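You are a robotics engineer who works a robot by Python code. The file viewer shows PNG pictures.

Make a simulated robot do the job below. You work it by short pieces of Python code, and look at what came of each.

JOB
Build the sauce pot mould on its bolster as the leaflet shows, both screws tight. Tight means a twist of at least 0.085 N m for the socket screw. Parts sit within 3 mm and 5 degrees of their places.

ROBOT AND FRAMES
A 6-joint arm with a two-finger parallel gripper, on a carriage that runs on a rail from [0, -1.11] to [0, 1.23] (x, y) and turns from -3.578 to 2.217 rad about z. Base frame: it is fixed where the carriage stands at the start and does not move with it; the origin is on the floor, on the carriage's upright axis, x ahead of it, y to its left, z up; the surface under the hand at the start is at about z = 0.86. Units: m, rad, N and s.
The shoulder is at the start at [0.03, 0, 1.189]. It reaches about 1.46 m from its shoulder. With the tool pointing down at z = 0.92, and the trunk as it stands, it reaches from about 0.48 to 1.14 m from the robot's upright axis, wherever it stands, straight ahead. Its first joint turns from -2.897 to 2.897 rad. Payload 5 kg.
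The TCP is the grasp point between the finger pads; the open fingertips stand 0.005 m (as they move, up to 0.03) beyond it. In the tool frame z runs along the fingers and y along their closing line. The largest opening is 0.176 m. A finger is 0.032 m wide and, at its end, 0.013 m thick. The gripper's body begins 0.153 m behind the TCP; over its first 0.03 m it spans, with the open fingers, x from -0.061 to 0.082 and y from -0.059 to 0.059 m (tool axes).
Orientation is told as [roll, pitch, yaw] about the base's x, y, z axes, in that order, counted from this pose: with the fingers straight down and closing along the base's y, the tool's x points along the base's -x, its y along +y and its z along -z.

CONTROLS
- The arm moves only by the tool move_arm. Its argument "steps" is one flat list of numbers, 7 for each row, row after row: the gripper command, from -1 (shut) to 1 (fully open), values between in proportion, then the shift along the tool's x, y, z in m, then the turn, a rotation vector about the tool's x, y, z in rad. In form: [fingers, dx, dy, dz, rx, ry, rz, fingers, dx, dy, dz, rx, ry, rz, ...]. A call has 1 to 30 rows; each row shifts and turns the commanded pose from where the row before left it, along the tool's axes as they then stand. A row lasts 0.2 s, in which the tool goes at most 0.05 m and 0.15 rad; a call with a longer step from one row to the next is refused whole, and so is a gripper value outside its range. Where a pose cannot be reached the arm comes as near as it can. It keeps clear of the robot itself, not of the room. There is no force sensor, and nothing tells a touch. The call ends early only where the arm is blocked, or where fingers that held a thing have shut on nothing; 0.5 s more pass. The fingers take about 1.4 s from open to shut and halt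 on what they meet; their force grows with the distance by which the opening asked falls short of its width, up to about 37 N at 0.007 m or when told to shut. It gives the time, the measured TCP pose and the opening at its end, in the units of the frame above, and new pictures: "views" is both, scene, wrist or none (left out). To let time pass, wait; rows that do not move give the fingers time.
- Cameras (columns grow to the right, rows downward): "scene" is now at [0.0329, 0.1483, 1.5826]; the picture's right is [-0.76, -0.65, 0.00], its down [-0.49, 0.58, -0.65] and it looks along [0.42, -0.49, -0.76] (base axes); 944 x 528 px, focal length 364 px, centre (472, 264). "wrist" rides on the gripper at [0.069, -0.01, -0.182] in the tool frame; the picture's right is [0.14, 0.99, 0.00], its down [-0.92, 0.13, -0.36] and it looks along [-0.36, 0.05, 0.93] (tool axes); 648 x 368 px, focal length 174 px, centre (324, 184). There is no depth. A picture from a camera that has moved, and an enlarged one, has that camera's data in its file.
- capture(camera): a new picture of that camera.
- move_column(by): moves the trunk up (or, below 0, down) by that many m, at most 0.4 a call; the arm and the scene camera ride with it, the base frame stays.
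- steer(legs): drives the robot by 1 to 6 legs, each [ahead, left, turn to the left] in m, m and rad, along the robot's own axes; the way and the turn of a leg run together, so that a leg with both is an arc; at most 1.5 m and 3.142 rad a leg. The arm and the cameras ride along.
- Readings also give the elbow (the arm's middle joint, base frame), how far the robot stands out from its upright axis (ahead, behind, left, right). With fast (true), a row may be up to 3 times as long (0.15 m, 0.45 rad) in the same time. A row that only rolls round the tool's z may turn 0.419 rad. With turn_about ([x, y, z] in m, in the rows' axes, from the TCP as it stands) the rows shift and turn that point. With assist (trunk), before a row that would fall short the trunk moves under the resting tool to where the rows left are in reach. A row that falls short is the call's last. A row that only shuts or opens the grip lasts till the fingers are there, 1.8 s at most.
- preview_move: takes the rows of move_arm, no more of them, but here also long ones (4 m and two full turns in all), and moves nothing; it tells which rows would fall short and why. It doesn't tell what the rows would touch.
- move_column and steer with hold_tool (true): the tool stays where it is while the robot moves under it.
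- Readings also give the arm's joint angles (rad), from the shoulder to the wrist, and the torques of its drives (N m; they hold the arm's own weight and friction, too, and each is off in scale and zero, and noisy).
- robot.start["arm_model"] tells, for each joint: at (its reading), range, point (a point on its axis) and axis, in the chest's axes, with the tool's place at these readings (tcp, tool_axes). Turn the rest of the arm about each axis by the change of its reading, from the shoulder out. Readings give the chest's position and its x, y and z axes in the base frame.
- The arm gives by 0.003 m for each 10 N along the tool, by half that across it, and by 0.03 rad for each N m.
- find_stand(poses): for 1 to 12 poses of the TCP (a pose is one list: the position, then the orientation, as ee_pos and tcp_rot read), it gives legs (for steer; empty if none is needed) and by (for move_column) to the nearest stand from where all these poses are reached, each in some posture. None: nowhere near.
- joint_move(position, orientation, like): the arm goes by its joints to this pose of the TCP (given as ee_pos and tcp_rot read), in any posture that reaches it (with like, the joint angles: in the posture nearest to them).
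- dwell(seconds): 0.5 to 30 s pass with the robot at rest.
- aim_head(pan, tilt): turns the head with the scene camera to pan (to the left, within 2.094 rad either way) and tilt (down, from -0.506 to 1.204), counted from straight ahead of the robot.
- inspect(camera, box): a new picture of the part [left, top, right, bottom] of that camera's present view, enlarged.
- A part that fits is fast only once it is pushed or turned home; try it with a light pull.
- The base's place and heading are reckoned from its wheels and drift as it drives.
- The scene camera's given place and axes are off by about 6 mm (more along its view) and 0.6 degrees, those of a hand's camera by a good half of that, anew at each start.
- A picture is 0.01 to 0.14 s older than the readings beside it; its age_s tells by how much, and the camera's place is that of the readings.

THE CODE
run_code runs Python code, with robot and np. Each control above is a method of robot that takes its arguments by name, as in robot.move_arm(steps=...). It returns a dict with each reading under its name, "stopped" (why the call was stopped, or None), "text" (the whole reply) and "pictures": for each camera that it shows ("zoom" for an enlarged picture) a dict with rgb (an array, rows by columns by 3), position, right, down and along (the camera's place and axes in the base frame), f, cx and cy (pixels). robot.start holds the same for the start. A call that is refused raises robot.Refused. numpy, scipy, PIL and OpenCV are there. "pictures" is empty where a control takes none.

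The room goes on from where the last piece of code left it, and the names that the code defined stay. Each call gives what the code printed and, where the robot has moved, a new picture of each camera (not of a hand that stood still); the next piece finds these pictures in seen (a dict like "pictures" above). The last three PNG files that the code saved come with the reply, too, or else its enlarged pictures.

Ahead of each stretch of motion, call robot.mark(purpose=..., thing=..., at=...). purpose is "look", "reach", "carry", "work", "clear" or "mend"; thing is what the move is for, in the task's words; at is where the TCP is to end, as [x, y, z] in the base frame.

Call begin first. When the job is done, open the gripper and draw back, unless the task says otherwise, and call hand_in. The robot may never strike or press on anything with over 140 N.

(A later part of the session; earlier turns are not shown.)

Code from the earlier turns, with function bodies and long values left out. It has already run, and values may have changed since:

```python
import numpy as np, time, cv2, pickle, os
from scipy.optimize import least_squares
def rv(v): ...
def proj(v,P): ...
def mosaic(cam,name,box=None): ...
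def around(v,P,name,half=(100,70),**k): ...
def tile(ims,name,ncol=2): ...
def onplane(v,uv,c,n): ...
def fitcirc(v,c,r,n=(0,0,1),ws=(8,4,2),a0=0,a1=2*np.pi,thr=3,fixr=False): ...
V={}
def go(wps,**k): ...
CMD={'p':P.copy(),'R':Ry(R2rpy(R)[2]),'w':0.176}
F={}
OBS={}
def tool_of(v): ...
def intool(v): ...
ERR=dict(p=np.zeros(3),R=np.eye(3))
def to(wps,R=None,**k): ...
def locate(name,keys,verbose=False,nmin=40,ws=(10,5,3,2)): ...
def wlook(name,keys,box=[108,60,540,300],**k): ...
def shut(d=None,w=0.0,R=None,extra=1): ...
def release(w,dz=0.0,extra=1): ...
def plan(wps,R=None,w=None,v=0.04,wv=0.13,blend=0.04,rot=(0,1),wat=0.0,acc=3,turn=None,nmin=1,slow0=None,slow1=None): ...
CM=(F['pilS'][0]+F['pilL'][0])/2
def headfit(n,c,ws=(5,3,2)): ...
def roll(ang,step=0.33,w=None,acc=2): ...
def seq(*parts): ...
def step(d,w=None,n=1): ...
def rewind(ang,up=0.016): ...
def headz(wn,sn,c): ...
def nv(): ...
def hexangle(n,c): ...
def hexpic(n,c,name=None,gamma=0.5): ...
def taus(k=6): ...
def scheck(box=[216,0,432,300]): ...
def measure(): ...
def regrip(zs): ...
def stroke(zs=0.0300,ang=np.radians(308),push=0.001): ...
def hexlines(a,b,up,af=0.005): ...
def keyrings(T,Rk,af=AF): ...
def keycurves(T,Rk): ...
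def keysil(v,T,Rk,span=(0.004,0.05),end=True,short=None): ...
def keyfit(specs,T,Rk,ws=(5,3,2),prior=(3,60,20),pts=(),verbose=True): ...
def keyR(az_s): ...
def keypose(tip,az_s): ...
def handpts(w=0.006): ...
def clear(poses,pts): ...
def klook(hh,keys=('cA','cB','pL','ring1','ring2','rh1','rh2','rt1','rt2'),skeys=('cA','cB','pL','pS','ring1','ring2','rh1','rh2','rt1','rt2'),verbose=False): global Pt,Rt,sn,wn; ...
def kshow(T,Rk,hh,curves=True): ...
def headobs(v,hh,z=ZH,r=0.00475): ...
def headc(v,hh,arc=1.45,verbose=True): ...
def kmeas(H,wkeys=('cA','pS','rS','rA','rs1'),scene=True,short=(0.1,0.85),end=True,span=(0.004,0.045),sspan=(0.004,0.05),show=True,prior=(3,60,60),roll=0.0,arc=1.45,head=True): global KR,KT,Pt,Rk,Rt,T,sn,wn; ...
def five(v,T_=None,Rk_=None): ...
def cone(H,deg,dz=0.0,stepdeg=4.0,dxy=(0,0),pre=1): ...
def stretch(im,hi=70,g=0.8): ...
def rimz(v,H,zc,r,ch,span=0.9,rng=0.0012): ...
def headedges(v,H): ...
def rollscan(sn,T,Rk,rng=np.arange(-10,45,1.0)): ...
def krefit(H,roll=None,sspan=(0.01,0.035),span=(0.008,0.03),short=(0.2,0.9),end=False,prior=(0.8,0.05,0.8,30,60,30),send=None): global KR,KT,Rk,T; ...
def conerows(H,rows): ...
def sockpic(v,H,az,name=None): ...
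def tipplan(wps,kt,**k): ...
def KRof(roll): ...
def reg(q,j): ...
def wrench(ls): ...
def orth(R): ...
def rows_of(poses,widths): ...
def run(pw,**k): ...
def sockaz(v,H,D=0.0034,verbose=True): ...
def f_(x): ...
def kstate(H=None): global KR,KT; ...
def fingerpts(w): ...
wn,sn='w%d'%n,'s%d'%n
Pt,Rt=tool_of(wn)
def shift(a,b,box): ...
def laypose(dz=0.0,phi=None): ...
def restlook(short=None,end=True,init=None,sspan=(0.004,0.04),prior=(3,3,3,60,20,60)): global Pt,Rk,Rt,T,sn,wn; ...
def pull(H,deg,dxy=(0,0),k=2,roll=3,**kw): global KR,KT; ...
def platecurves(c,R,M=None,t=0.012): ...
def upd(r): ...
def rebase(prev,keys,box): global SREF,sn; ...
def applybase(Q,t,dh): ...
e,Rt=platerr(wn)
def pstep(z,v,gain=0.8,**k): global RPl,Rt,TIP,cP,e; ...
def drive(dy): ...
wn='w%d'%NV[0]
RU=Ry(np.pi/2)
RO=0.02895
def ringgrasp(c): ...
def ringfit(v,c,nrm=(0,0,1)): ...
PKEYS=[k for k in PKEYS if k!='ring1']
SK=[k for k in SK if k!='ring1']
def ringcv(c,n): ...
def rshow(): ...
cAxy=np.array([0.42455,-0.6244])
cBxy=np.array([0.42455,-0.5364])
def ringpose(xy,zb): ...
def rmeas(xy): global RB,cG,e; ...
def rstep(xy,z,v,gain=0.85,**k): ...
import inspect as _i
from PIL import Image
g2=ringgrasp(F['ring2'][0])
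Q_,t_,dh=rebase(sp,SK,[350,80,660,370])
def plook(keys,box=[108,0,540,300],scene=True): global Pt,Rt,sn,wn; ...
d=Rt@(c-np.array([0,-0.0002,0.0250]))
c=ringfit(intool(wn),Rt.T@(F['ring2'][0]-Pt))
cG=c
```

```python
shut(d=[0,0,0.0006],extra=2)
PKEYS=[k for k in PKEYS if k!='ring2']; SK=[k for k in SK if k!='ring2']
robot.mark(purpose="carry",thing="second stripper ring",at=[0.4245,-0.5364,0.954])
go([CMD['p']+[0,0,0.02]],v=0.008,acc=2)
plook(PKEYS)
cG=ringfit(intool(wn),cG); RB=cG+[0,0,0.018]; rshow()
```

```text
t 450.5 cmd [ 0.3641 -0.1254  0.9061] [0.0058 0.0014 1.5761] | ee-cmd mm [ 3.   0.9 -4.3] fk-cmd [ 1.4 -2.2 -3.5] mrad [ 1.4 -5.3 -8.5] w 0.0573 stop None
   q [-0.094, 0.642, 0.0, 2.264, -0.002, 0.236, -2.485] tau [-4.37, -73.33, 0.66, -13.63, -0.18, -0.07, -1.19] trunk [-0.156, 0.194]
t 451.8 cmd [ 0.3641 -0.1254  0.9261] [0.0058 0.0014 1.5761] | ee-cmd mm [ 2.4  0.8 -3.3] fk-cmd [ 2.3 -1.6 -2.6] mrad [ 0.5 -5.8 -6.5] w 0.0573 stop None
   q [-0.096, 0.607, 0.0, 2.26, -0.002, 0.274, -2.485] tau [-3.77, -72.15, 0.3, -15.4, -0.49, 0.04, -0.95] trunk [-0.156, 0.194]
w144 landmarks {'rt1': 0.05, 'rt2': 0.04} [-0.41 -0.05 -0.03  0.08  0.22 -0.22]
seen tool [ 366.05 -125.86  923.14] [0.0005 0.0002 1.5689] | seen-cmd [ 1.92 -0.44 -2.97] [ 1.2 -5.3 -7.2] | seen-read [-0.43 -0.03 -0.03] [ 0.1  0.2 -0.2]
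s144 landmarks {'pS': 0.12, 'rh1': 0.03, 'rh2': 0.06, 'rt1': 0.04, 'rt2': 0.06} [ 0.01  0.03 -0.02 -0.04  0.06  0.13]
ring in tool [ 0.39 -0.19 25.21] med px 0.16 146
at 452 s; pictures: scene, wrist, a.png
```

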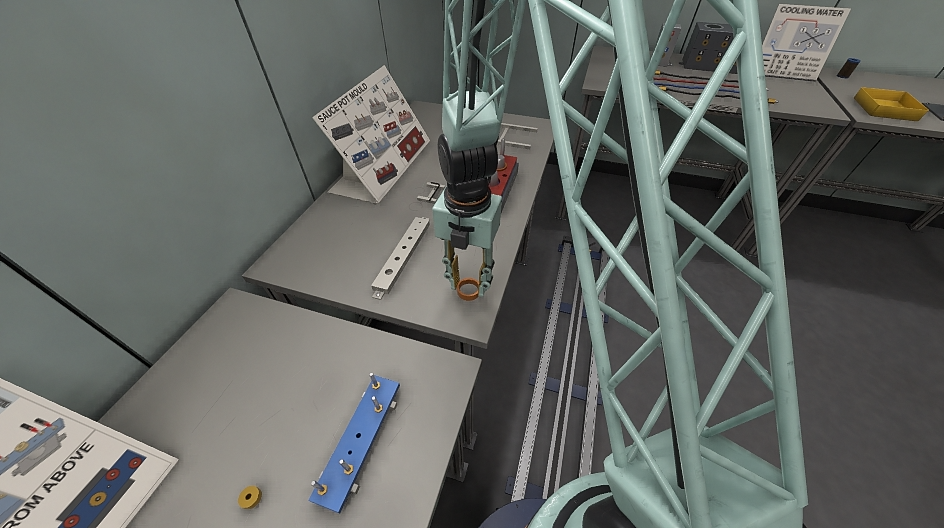

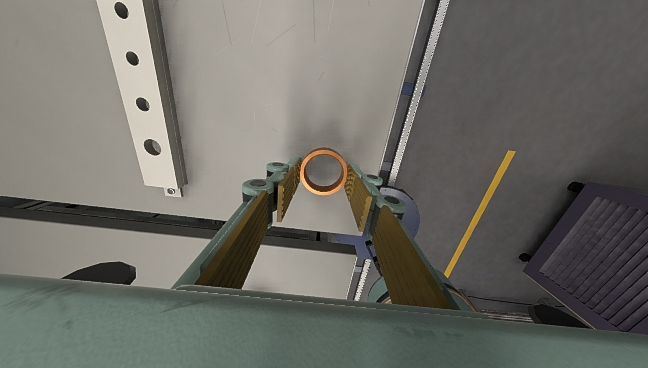

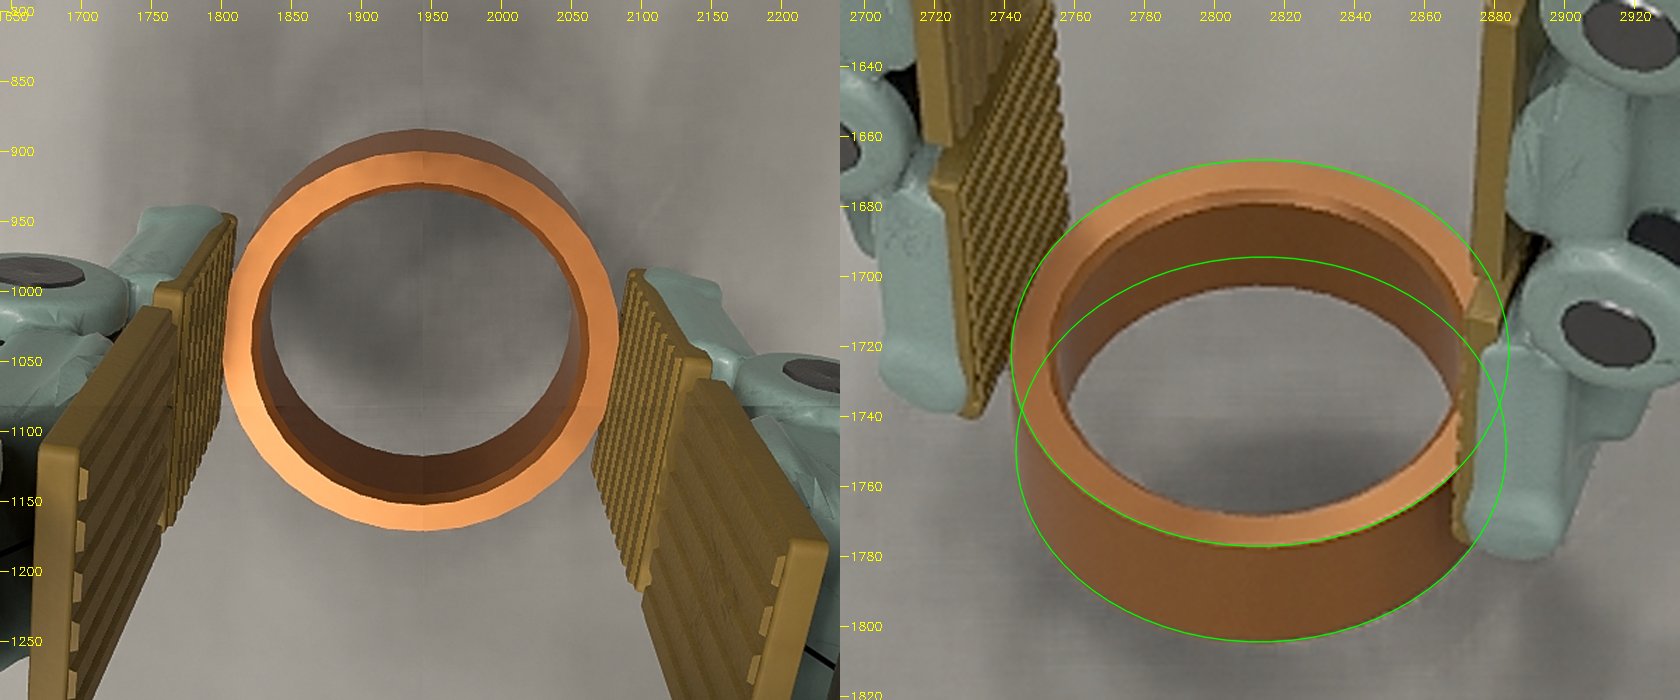

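```python
ERR['p']=np.array([-0.0003,-0.0026,-0.0012]); ERR['R']=rv(np.array([0.001,-0.0063,-0.0053]))
tp=ringpose(cBxy,0.953)
to([[0.395,-0.33,1.064],[tp[0],tp[1],1.064],tp],R=RU,v=0.028,blend=[0.08,0.025],slow1=(0.015,0.008))
rmeas(cBxy)
```

```text
t 456.8 cmd [ 0.4247 -0.5334  0.9974] [0.0063 0.001  1.5761] | ee-cmd mm [ 1.2 -1.3 -2.7] fk-cmd [-0.3 -2.8 -1.9] mrad [ 1.3 -6.2 -8.4] w 0.0573 stop None
   q [0.117, 0.916, 0.0, 1.236, 0.0, 0.99, -2.698] tau [-4.07, -109.97, 0.66, -28.88, -0.6, 0.15, -1.02] trunk [-0.156, 0.194]
w145 landmarks {'cA': 0.57, 'cB': 0.39, 'pS': 0.24, 'pL': 0.63, 's1': 0.15, 's2': 0.16} [-0.3   0.58 -0.21 -0.33 -0.03  0.46]
seen tool [ 424.81 -534.95  994.87] [ 0.0003 -0.0002  1.5682] | seen-cmd [ 0.15 -1.54 -2.54] [ 1.2 -6.  -7.9] | seen-read [-0.33  0.52 -0.23] [-0.3 -0.   0.5]
s145 landmarks {'pL': 0.25, 'pS': 0.07, 'rh1': 0.05, 'rh2': 0.02, 'rt1': 0.11, 'rt2': 0.02} [-0.06  0.05  0.07 -0.02 -0.05 -0.08]
ring in tool [ 0.42 -0.19 25.17] med px 0.18 146
ring bottom - seat [ 0.44  1.04 40.4 ] tilt mrad [-0.3  0.2]
at 457 s; pictures: scene, wrist, a.png
```

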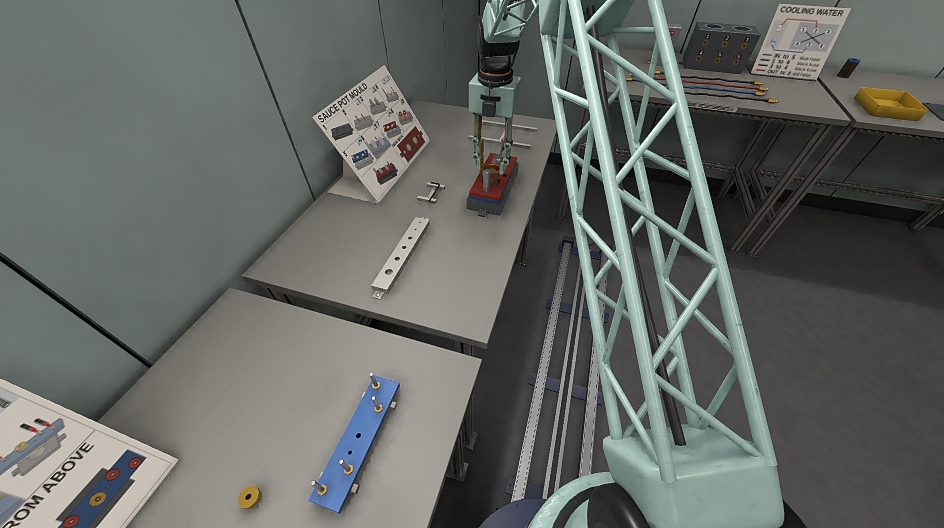

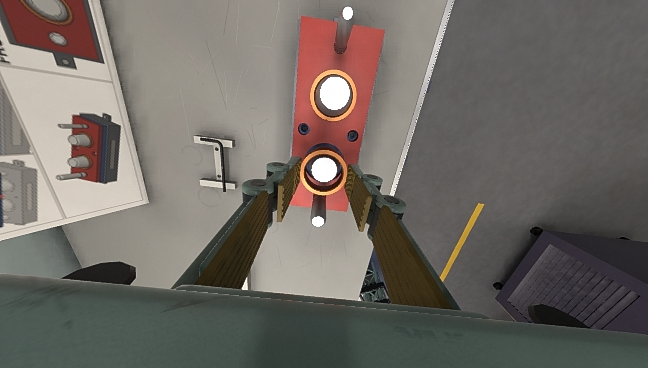

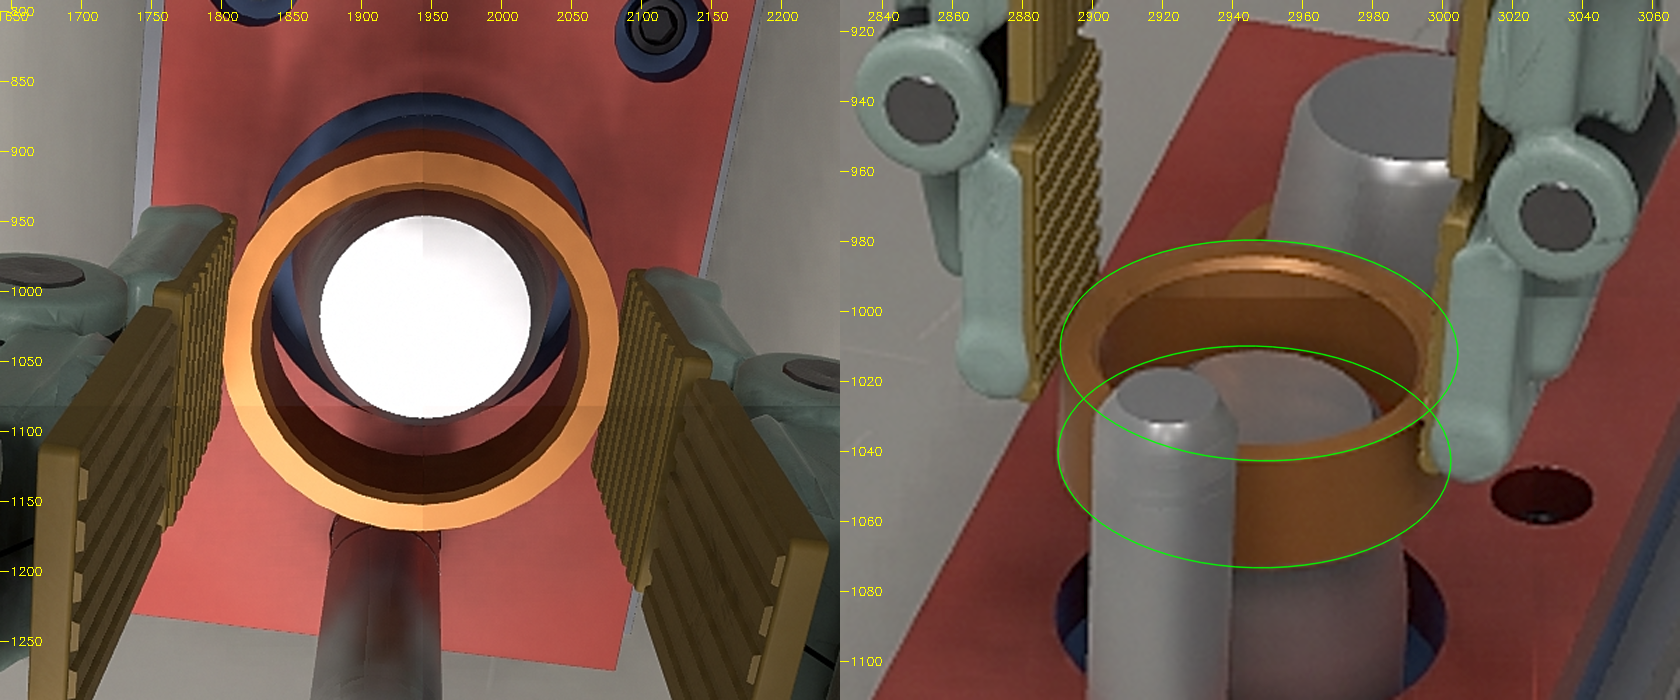

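```python
rstep(cBxy,0.0145,0.007,gain=0.5)
```

```text
t 458.3 cmd [ 0.4244 -0.5339  0.9715] [0.0063 0.001  1.5761] | ee-cmd mm [-1.1  0.1 -4. ] fk-cmd [-0.8 -2.7 -3.2] mrad [-3.3 -5.7 -7.7] w 0.0573 stop None
   q [0.117, 0.937, 0.0, 1.253, -0.003, 0.948, -2.697] tau [-5.42, -109.14, 0.6, -28.1, 0.21, 0.57, -0.99] trunk [-0.156, 0.194]
w146 landmarks {'cA': 0.02, 'cB': 0.39, 'pL': 0.23, 's1': 0.13, 's2': 0.27} [ 0.41  0.27 -0.43 -0.8  -0.87 -0.02]
seen tool [ 424.07 -535.11  967.42] [-0.0002  0.005   1.568 ] | seen-cmd [-0.38 -1.19 -4.09] [-4.  -6.5 -8.1] | seen-read [ 0.57  0.12 -0.49] [-0.8 -0.9 -0. ]
s146 landmarks {'cA': 0.47, 'cB': 0.3, 'pL': 0.29, 'pS': 0.37, 'rh1': 0.01, 'rh2': 0.02, 'rt1': 0.03, 'rt2': 0.1} [-0.05 -0.09 -0.01 -0.04 -0.02 -0.03]
ring in tool [ 0.09 -0.15 26.4 ] med px 0.32 146
ring bottom - seat [-0.33  0.97 11.72] tilt mrad [ 0.1 -5. ]
at 458 s; pictures: scene, wrist, a.png
```

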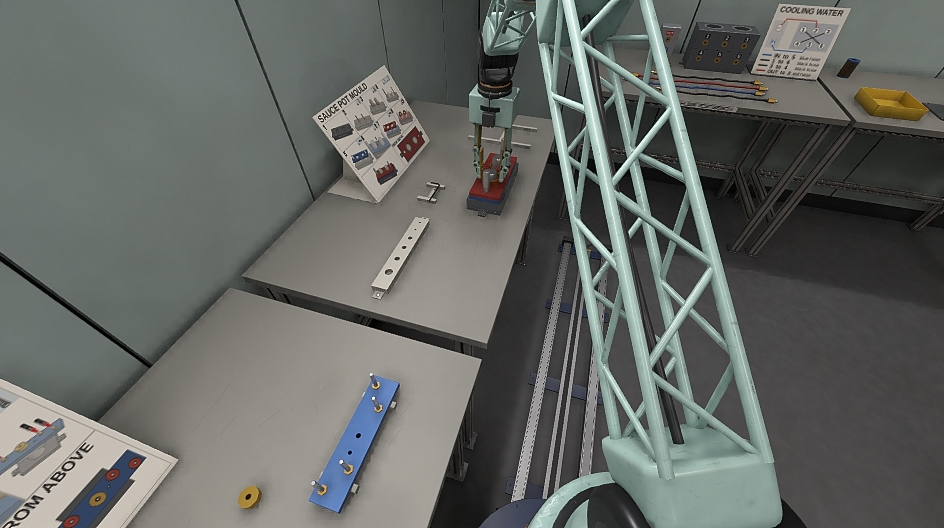

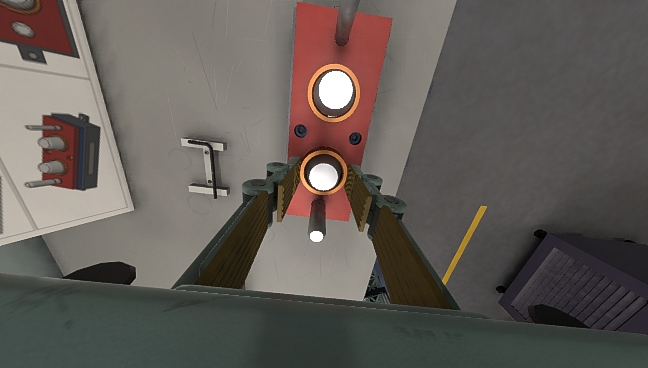

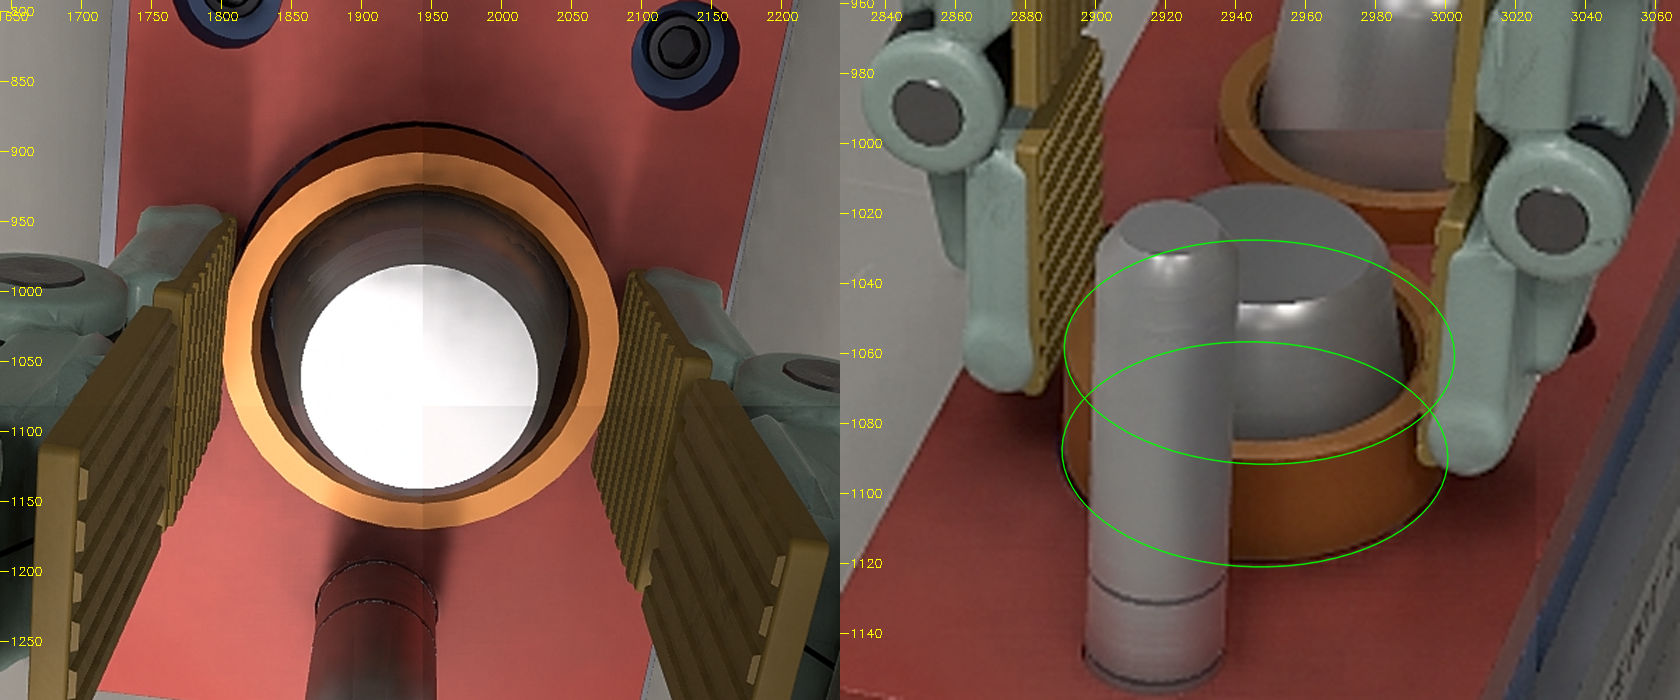

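```python
def ringfit2(wv,c,tilt=0.0):
    v=intool(wv); x=np.r_[0,0,0,tilt]
    for it in range(3):
        cc=c+x[:3]*1e-3; n=rv(np.array([0,x[3]*1e-3,0]))@np.array([0,0,1.])
        ee=np.vstack([fitcirc(v,cc,RO,n=n,a0=a0-1.25,a1=a0+1.25,ws=(5,3,2),fixr=True)[4] for a0 in (0,np.pi)])
        def f(x):
            cc=c+x[:3]*1e-3; n=rv(np.array([0,x[3]*1e-3,0]))@np.array([0,0,1.])
            return (np.linalg.norm(onplane(v,ee,cc,n)-cc,axis=1)-RO)*5e3
        s=least_squares(f,x,loss='soft_l1',f_scale=0.4); x=s.x
    n=rv(np.array([0,x[3]*1e-3,0]))@np.array([0,0,1.]); cc=c+x[:3]*1e-3
    print(wv,np.round(cc*1e3,2),'tilt mrad',round(x[3],1),'med',np.median(abs(s.fun)).round(2)); return cc,n
for w_ in ('w144','w145','w146'):
    cc,n=ringfit2(w_,np.array([0.0004,-0.0002,0.0252]))
    P_,R_=tool_of(w_); print('  bottom - seat',(P_+R_@(cc+0.018*n)-np.r_[cBxy,0.9113])*1e3,'top',(P_+R_@cc-np.r_[cBxy,0.9293])*1e3,'axis',R_@n)
c=Pt+Rt@cc
tile([around(sn,c,None,half=(80,70),s=6,gamma=0.7,curves=ringcv(c,-Rt@n)),around(sn,c,None,half=(80,70),s=6,gamma=0.7)],'a.png')
```

```text
w144 [ 0.39 -0.18 25.21] tilt mrad 0.1 med 0.17
  bottom - seat [-58.338  410.1393 -31.3756] top [-58.3284 410.1441 -31.3756] axis [-0.0005 -0.0003 -1.    ]
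w145 [ 0.41 -0.18 25.21] tilt mrad -0.8 med 0.16
  bottom - seat [ 0.4336  1.0609 40.353 ] top [ 0.4397  1.043  40.353 ] axis [-0.0003  0.001  -1.    ]
w146 [ 0.4  -0.2  25.11] tilt mrad 27.2 med 0.17
  bottom - seat [-0.2846  0.1803 13.028 ] top [-0.2858  0.7612 13.0186] axis [ 0.0001 -0.0323 -0.9995]
at 458 s; pictures: a.png
```

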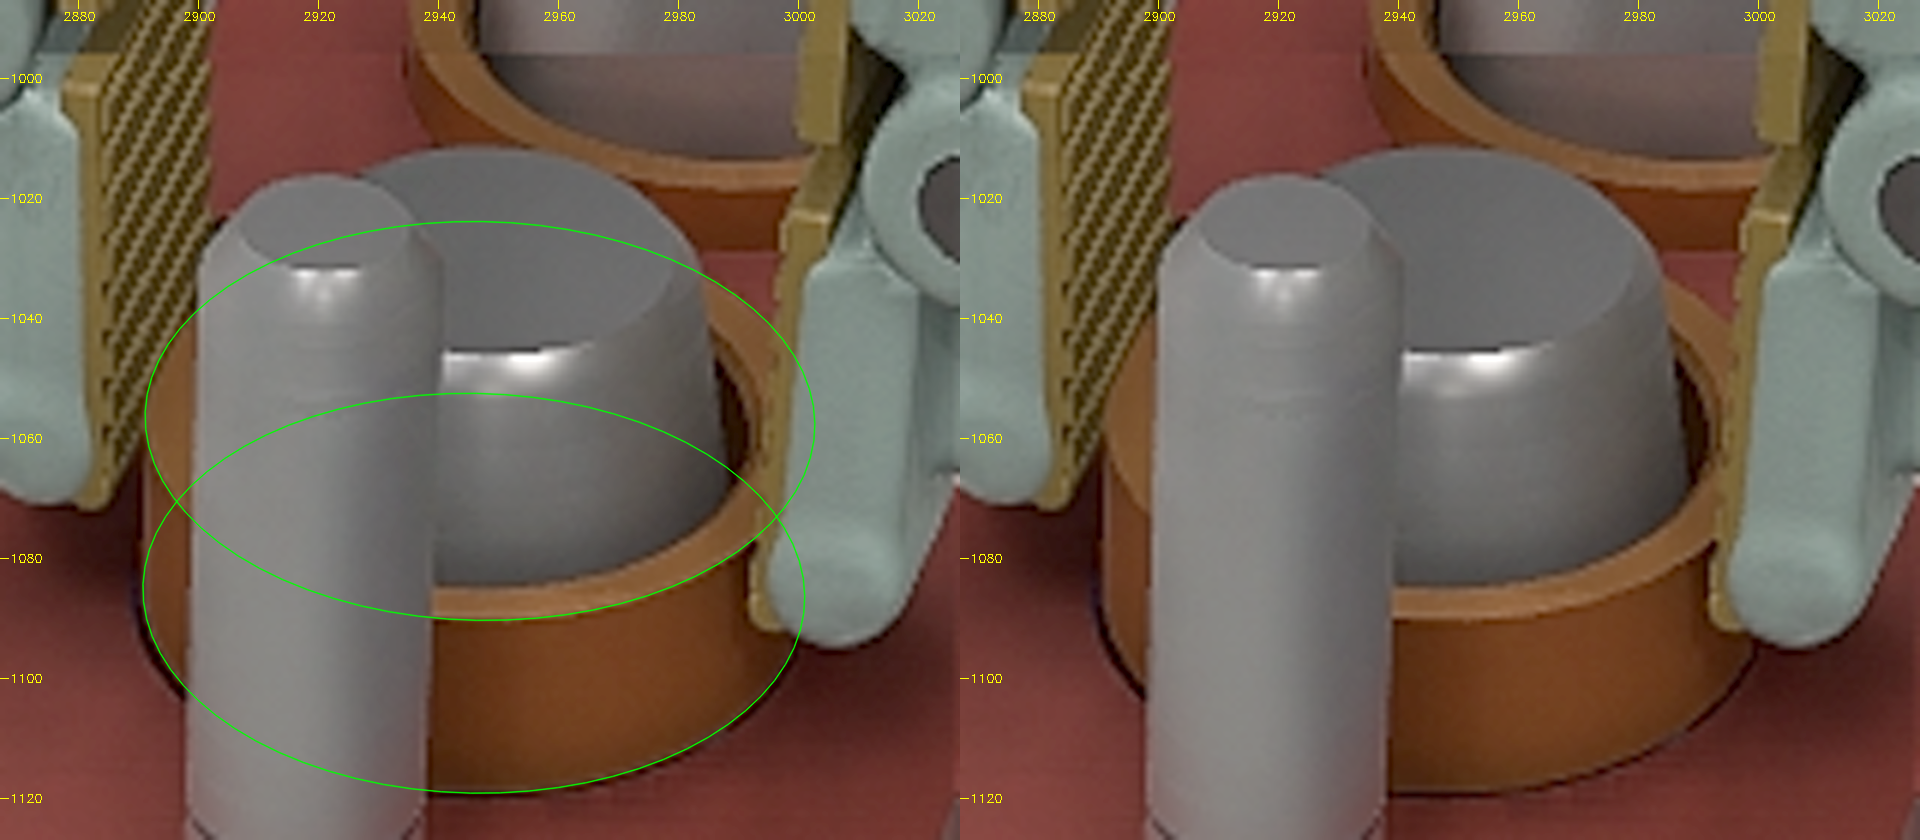

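```python
def rmeas(xy):
    global cG,RB,e
    plook(PKEYS+['s1','s2']); cG,n=ringfit2(wn,np.array([0.0004,-0.0002,0.0252]),15.0); RB=cG+0.018*n
    e=(Pt+Rt@RB-np.r_[xy,0.9113])*1e3; print('ring bottom - seat',np.round(e,2),'top',np.round((Pt+Rt@cG-np.r_[xy,0.9293])*1e3,2),'axis',Rt@n); rshow()
e=np.array([-0.28,0.35,13.03])
rstep(cBxy,0.008,0.002,gain=1.0)
```

```text
t 459.7 cmd [ 0.4247 -0.5343  0.9665] [0.0063 0.001  1.5761] | ee-cmd mm [-0.1 -0.8 -3.7] fk-cmd [-0.3 -2.1 -2.2] mrad [ 0.4 -6.6 -8.4] w 0.0573 stop None
   q [0.117, 0.942, 0.0, 1.251, 0.0, 0.948, -2.698] tau [-3.79, -109.63, 0.31, -28.46, -0.47, 0.21, -0.99] trunk [-0.156, 0.194]
w147 landmarks {'cA': 0.04, 'cB': 0.44, 'pL': 0.25, 's1': 0.13, 's2': 0.28} [-0.51  0.48 -0.54 -0.94 -0.65  0.38]
seen tool [ 424.1  -535.41  962.96] [-0.0006  0.0013  1.5679] | seen-cmd [-0.62 -1.13 -3.52] [-0.3 -6.9 -8.2] | seen-read [-0.42  0.31 -0.6 ] [-0.9 -0.6  0.4]
s147 landmarks {'cA': 0.21, 'cB': 0.55, 'pL': 0.05, 'pS': 0.44, 'rh1': 0.08, 'rh2': 0.05, 'rt1': 0.09, 'rt2': 0.05} [-0.02  0.11  0.1  -0.04 -0.09 -0.22]
w147 [ 0.4  -0.2  25.07] tilt mrad 28.6 med 0.18
ring bottom - seat [-0.23  0.02  8.59] top [-0.24  0.56  8.59] axis [ 0.0005 -0.03   -0.9996]
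at 460 s; pictures: scene, wrist, a.png
```

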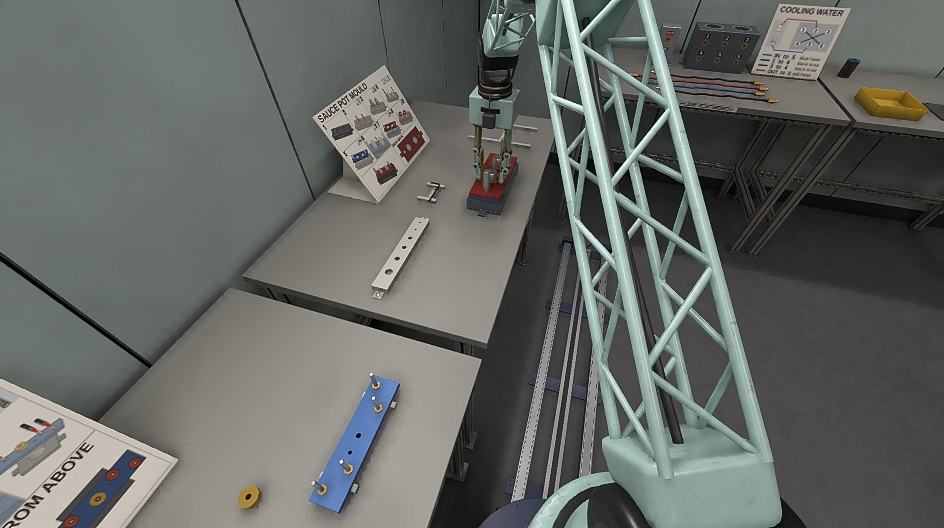

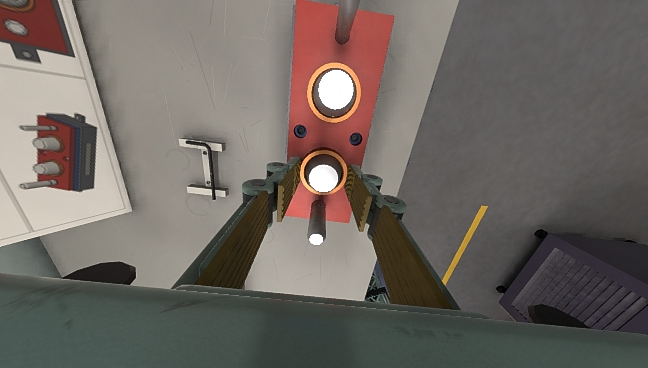

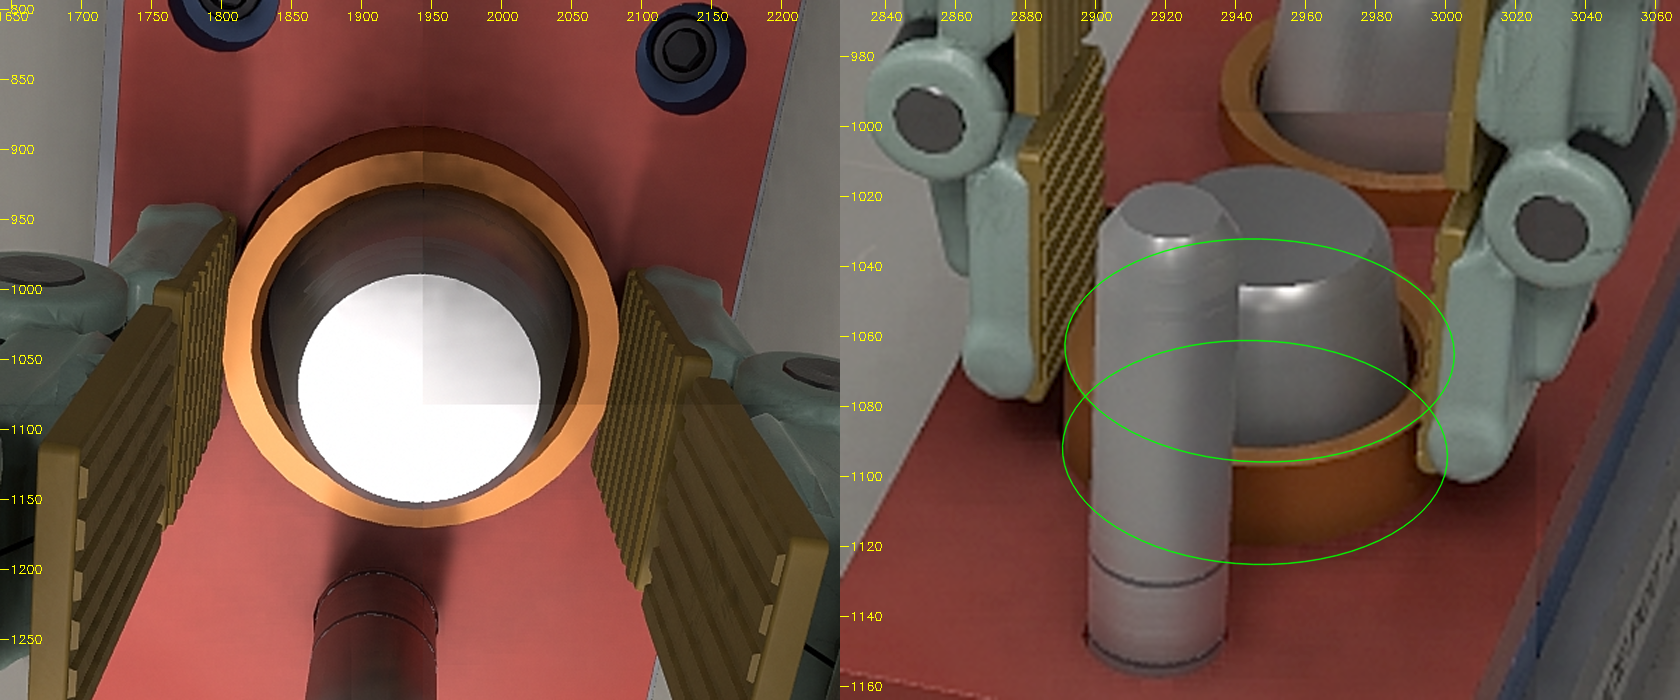

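```python
e=np.array([-0.23,0.35,8.59])
rstep(cBxy,-0.003,0.003,gain=0.8)
```

```text
t 461.0 cmd [ 0.4249 -0.5346  0.9549] [0.0063 0.001  1.5761] | ee-cmd mm [0.7 0.5 0.5] fk-cmd [-0.8 -2.3 -0.8] mrad [-1.2 -5.6 -7.2] w 0.0573 stop None
   q [0.117, 0.951, 0.0, 1.255, -0.002, 0.934, -2.698] tau [-6.78, -103.18, 0.58, -26.32, 0.18, -0.2, -0.94] trunk [-0.156, 0.194]
w148 landmarks {'cA': 0.14, 'cB': 0.51, 'pL': 0.28, 's1': 0.08, 's2': 0.39} [-1.13  0.18 -0.2  -1.27 -1.46 -0.5 ]
seen tool [ 424.   -535.52  954.43] [-0.0007  0.0034  1.5678] | seen-cmd [-0.9  -0.96 -0.46] [-2.4 -7.  -8.3] | seen-read [-0.84 -0.05 -0.3 ] [-1.3 -1.5 -0.5]
s148 landmarks {'cA': 0.08, 'cB': 0.45, 'pL': 0.11, 'pS': 0.23, 'rh1': 0.07, 'rh2': 0.02, 'rt1': 0.05, 'rt2': 0.11} [-0.    0.02 -0.01  0.01 -0.03 -0.05]
w148 [ 0.52 -0.2  24.96] tilt mrad 4.1 med 0.17
ring bottom - seat [-0.32  0.14  0.18] top [-0.33  0.28  0.18] axis [ 0.0006 -0.0075 -1.    ]
at 461 s; pictures: scene, wrist, a.png
```

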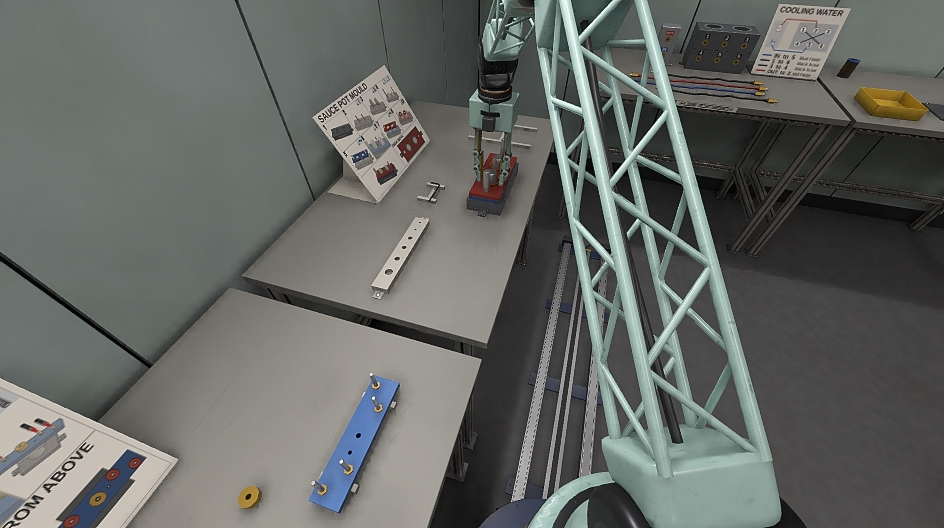

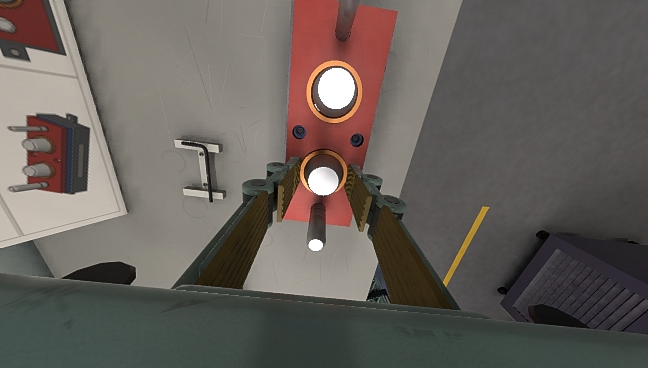

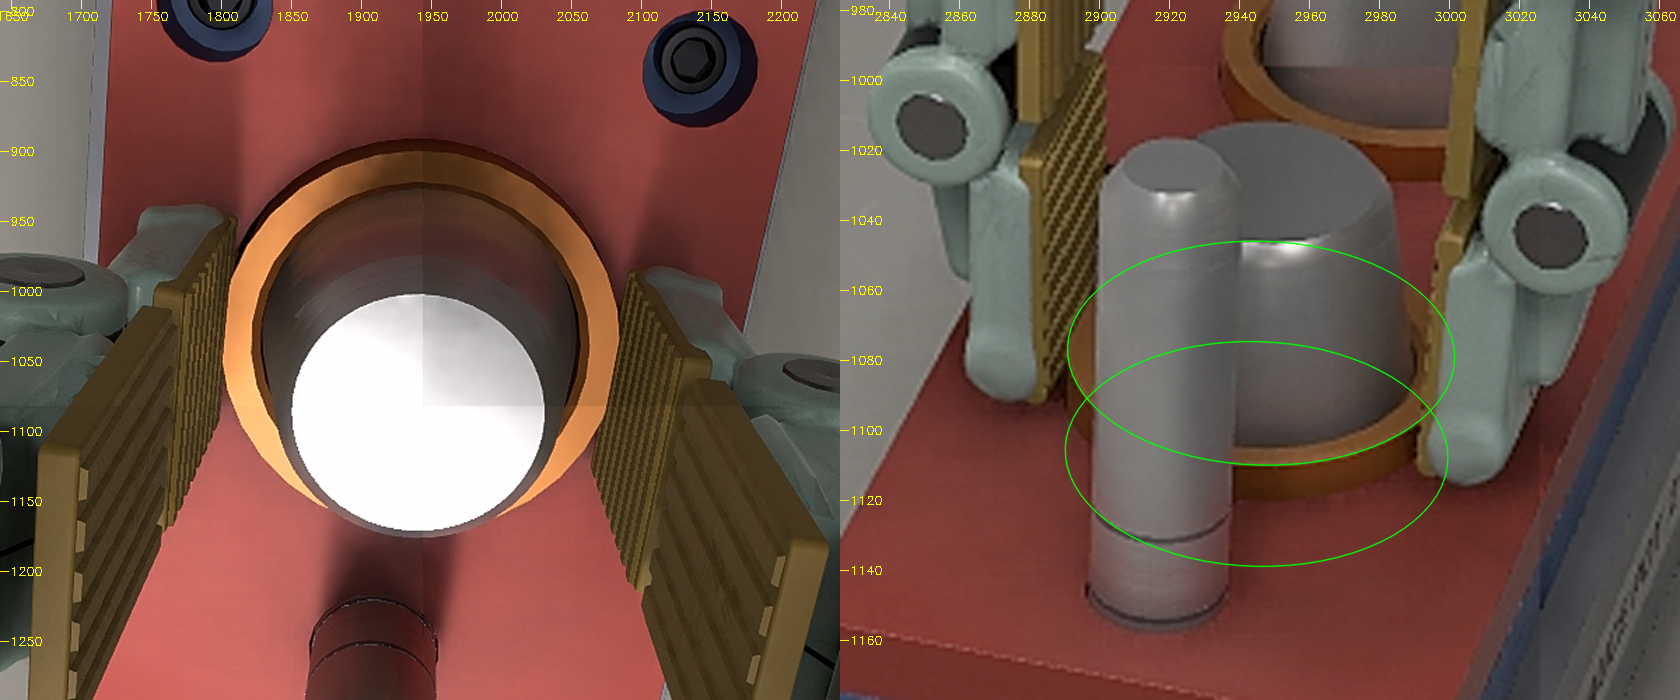

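```python
robot.mark(purpose="clear",thing="second stripper ring",at=[0.42,-0.50,1.17])
release(0.072,dz=0.003,extra=2)
p=CMD['p'].copy()
go([[p[0],p[1],1.09],[0.42,-0.50,1.17]],v=0.035,slow0=(0.01,0.01),w=0.176,wat=0.45)
plook(PKEYS+['s1','s2'])
cv=ringcv(np.r_[cAxy,0.9293],np.array([0,0,1.]))[:1]+ringcv(np.r_[cBxy,0.9293],np.array([0,0,1.]))[:1]
c=np.r_[CM[:2],0.925]
tile([around(wn,c,None,half=(300,360),s=1.4,curves=cv),around(sn,c,None,half=(200,240),s=2.1,gamma=0.8,curves=cv)],'a.png')
```

```text
t 461.7 cmd [ 0.4249 -0.5346  0.9579] [0.0063 0.001  1.5761] | ee-cmd mm [ 0.3  0.4 -2.1] fk-cmd [-0.8 -2.4 -1.9] mrad [-2.1 -6.  -8.2] w 0.0715 stop None
   q [0.117, 0.949, 0.0, 1.255, -0.002, 0.935, -2.697] tau [-3.95, -108.3, 0.87, -28.11, -0.6, 0.09, -1.01] trunk [-0.156, 0.194]
t 464.3 cmd [ 0.42 -0.5   1.17] [0.0063 0.001  1.5761] | ee-cmd mm [-0.4  0.7 -1.5] fk-cmd [-0.  -1.6 -1.8] mrad [-0.5 -9.2 -6.2] w 0.1758 stop None
   q [0.106, 0.745, 0.0, 1.211, 0.002, 1.183, -2.69] tau [-3.71, -99.69, 1.04, -30.2, -0.45, 0.02, -0.95] trunk [-0.156, 0.194]
w149 landmarks {'cA': 0.32, 'cB': 0.28, 'pS': 0.15, 'pL': 0.41, 'rh1': 0.09, 'rh2': 0.05, 'rt1': 0.13, 'rt2': 0.04, 's1': 0.05, 's2': 0.13} [-0.51 -0.09 -0.66  0.57 -0.31 -1.18]
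seen tool [ 419.42 -500.41 1167.72] [-0.0026  0.0005  1.5679] | seen-cmd [-0.58 -0.41 -2.28] [ 0.5 -8.9 -8.2] | seen-read [-0.37  0.02 -0.63] [ 0.6 -0.3 -1.2]
s149 landmarks {'cA': 0.06, 'cB': 0.21, 'pL': 0.2, 'pS': 0.16, 'rh1': 0.08, 'rh2': 0.06, 'rt1': 0.06, 'rt2': 0.07} [-0.04 -0.11 -0.07 -0.01  0.02  0.01]
at 464 s; pictures: scene, wrist, a.png
```

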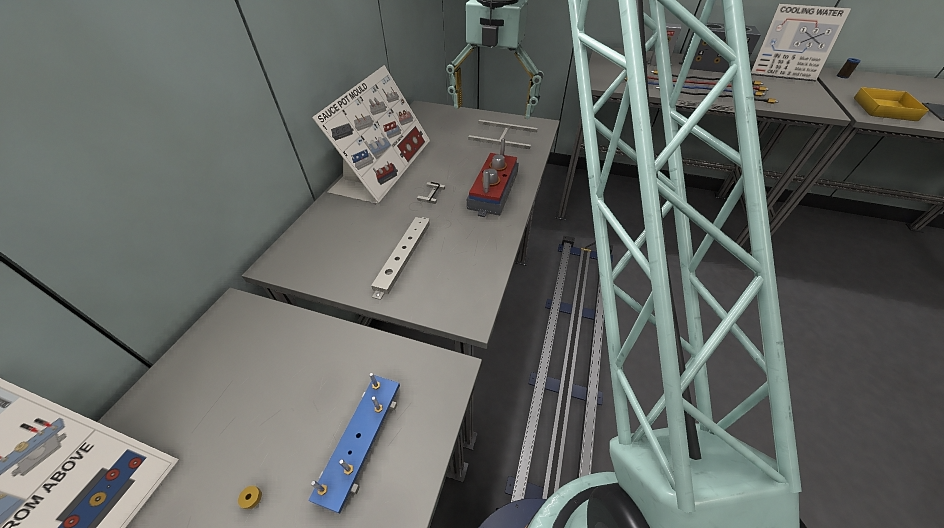

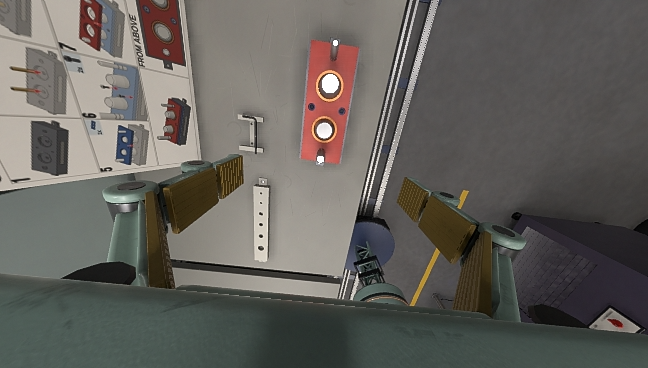

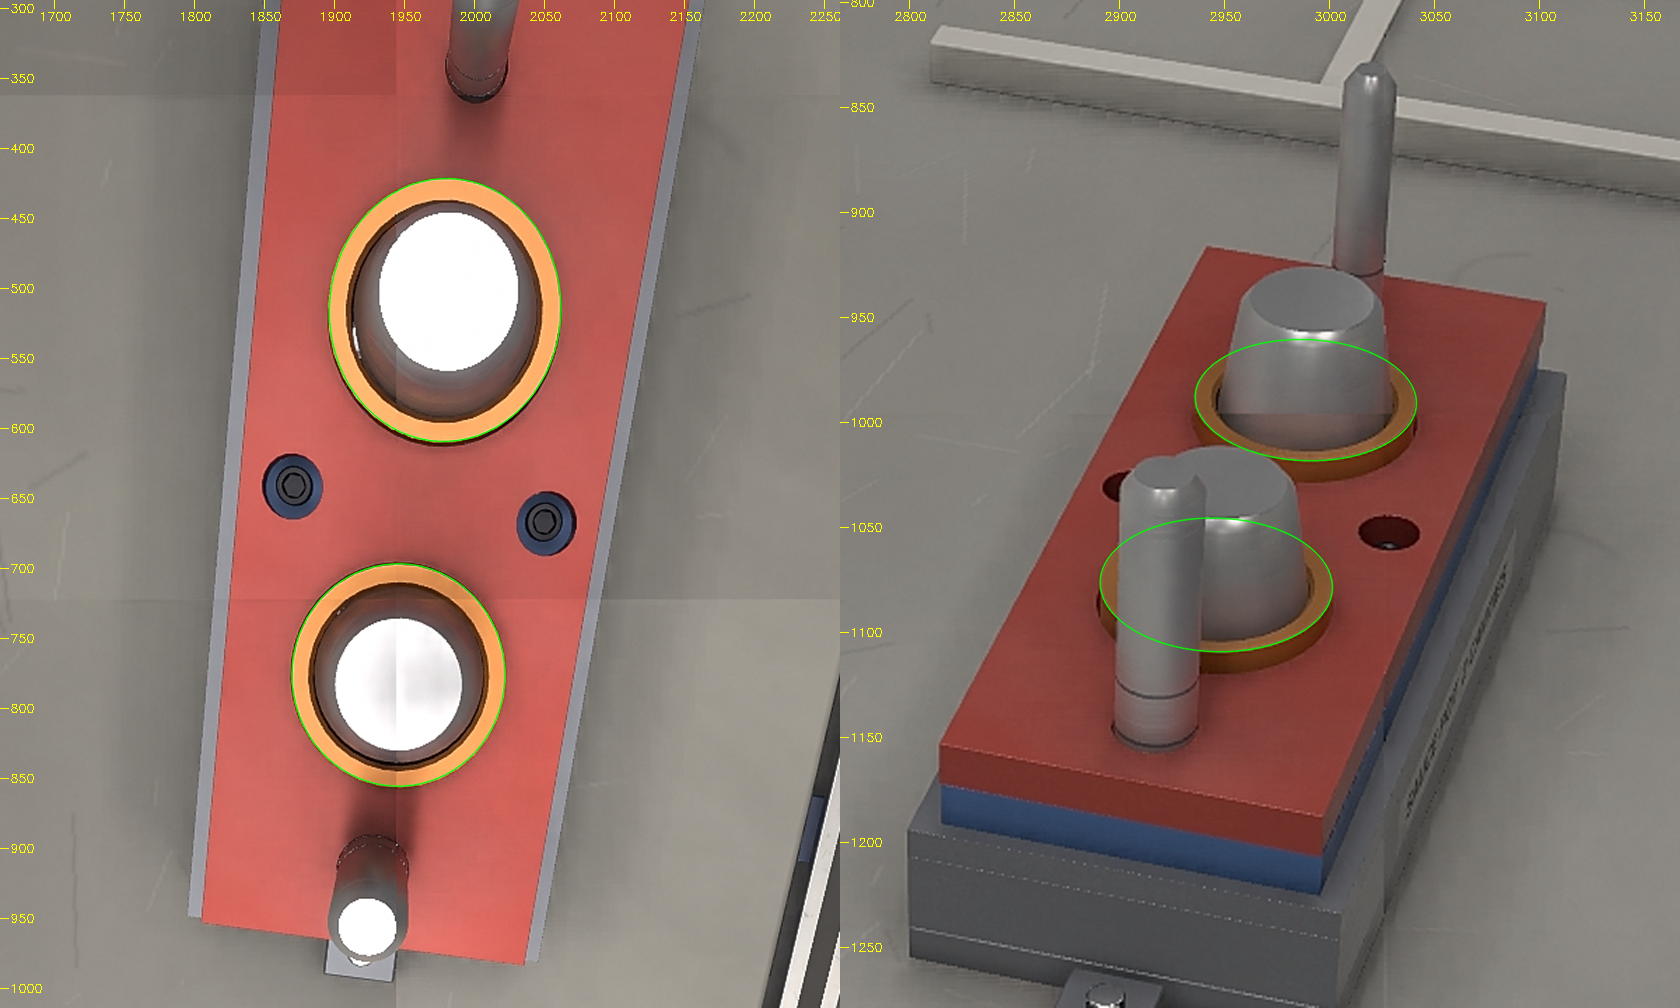

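```python
ws_=[k for k in V if k.startswith('w') and k[1:].isdigit() and int(k[1:])>=112]
print(ws_)
good=[k for k in ws_ if k in OBS and 's1' in OBS[k] and 's2' in OBS[k]]
print(good)
import cv2
def rect(vn,c,half=0.008,N=240):
    v=V[vn]; g=np.linspace(-half,half,N); X,Y=np.meshgrid(g,-g)
    P=np.stack([c[0]+X,c[1]+Y,np.full_like(X,c[2])],-1).reshape(-1,3)
    uv=proj(v,P).reshape(N,N,2).astype(np.float32)
    im=v['img'] if 'img' in v else v['rgb']
    o=cv2.remap(np.asarray(im),uv[...,0],uv[...,1],cv2.INTER_CUBIC).astype(float)
    return (255*np.clip(o/max(40,np.percentile(o,97)),0,1)**0.7).astype(np.uint8)
print(V[wn].keys())
try:
    sel=good[:5]+good[-2:]
    Image.fromarray(np.vstack([np.hstack([rect(k,F[s][0]) for k in sel]) for s in ('s1','s2')])).save('a.png'); print(sel)
except Exception as ex: print(repr(ex))
r=robot.inspect(camera='scene',box=[395,130,555,220]); Image.fromarray(r['pictures']['zoom']['rgb']).resize((1888,1056),Image.LANCZOS).save('b.png')
```

```text
['w112', 'w113', 'w114', 'w115', 'w116', 'w117', 'w118', 'w119', 'w120', 'w121', 'w122', 'w123', 'w124', 'w125', 'w126', 'w127', 'w128', 'w129', 'w130', 'w132', 'w133', 'w134', 'w135', 'w136', 'w137', 'w138', 'w139', 'w142', 'w143', 'w144', 'w145', 'w146', 'w147', 'w148', 'w149']
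['w135', 'w136', 'w137', 'w138', 'w139', 'w145', 'w146', 'w147', 'w148', 'w149']
dict_keys(['img', 'cam', 'p0', 'R0', 'p', 'R', 'f', 'f0', 'cx', 'cy', 't', 'st', 'rad'])
['w135', 'w136', 'w137', 'w138', 'w139', 'w148', 'w149']
at 464 s; pictures: a.png, b.png
```

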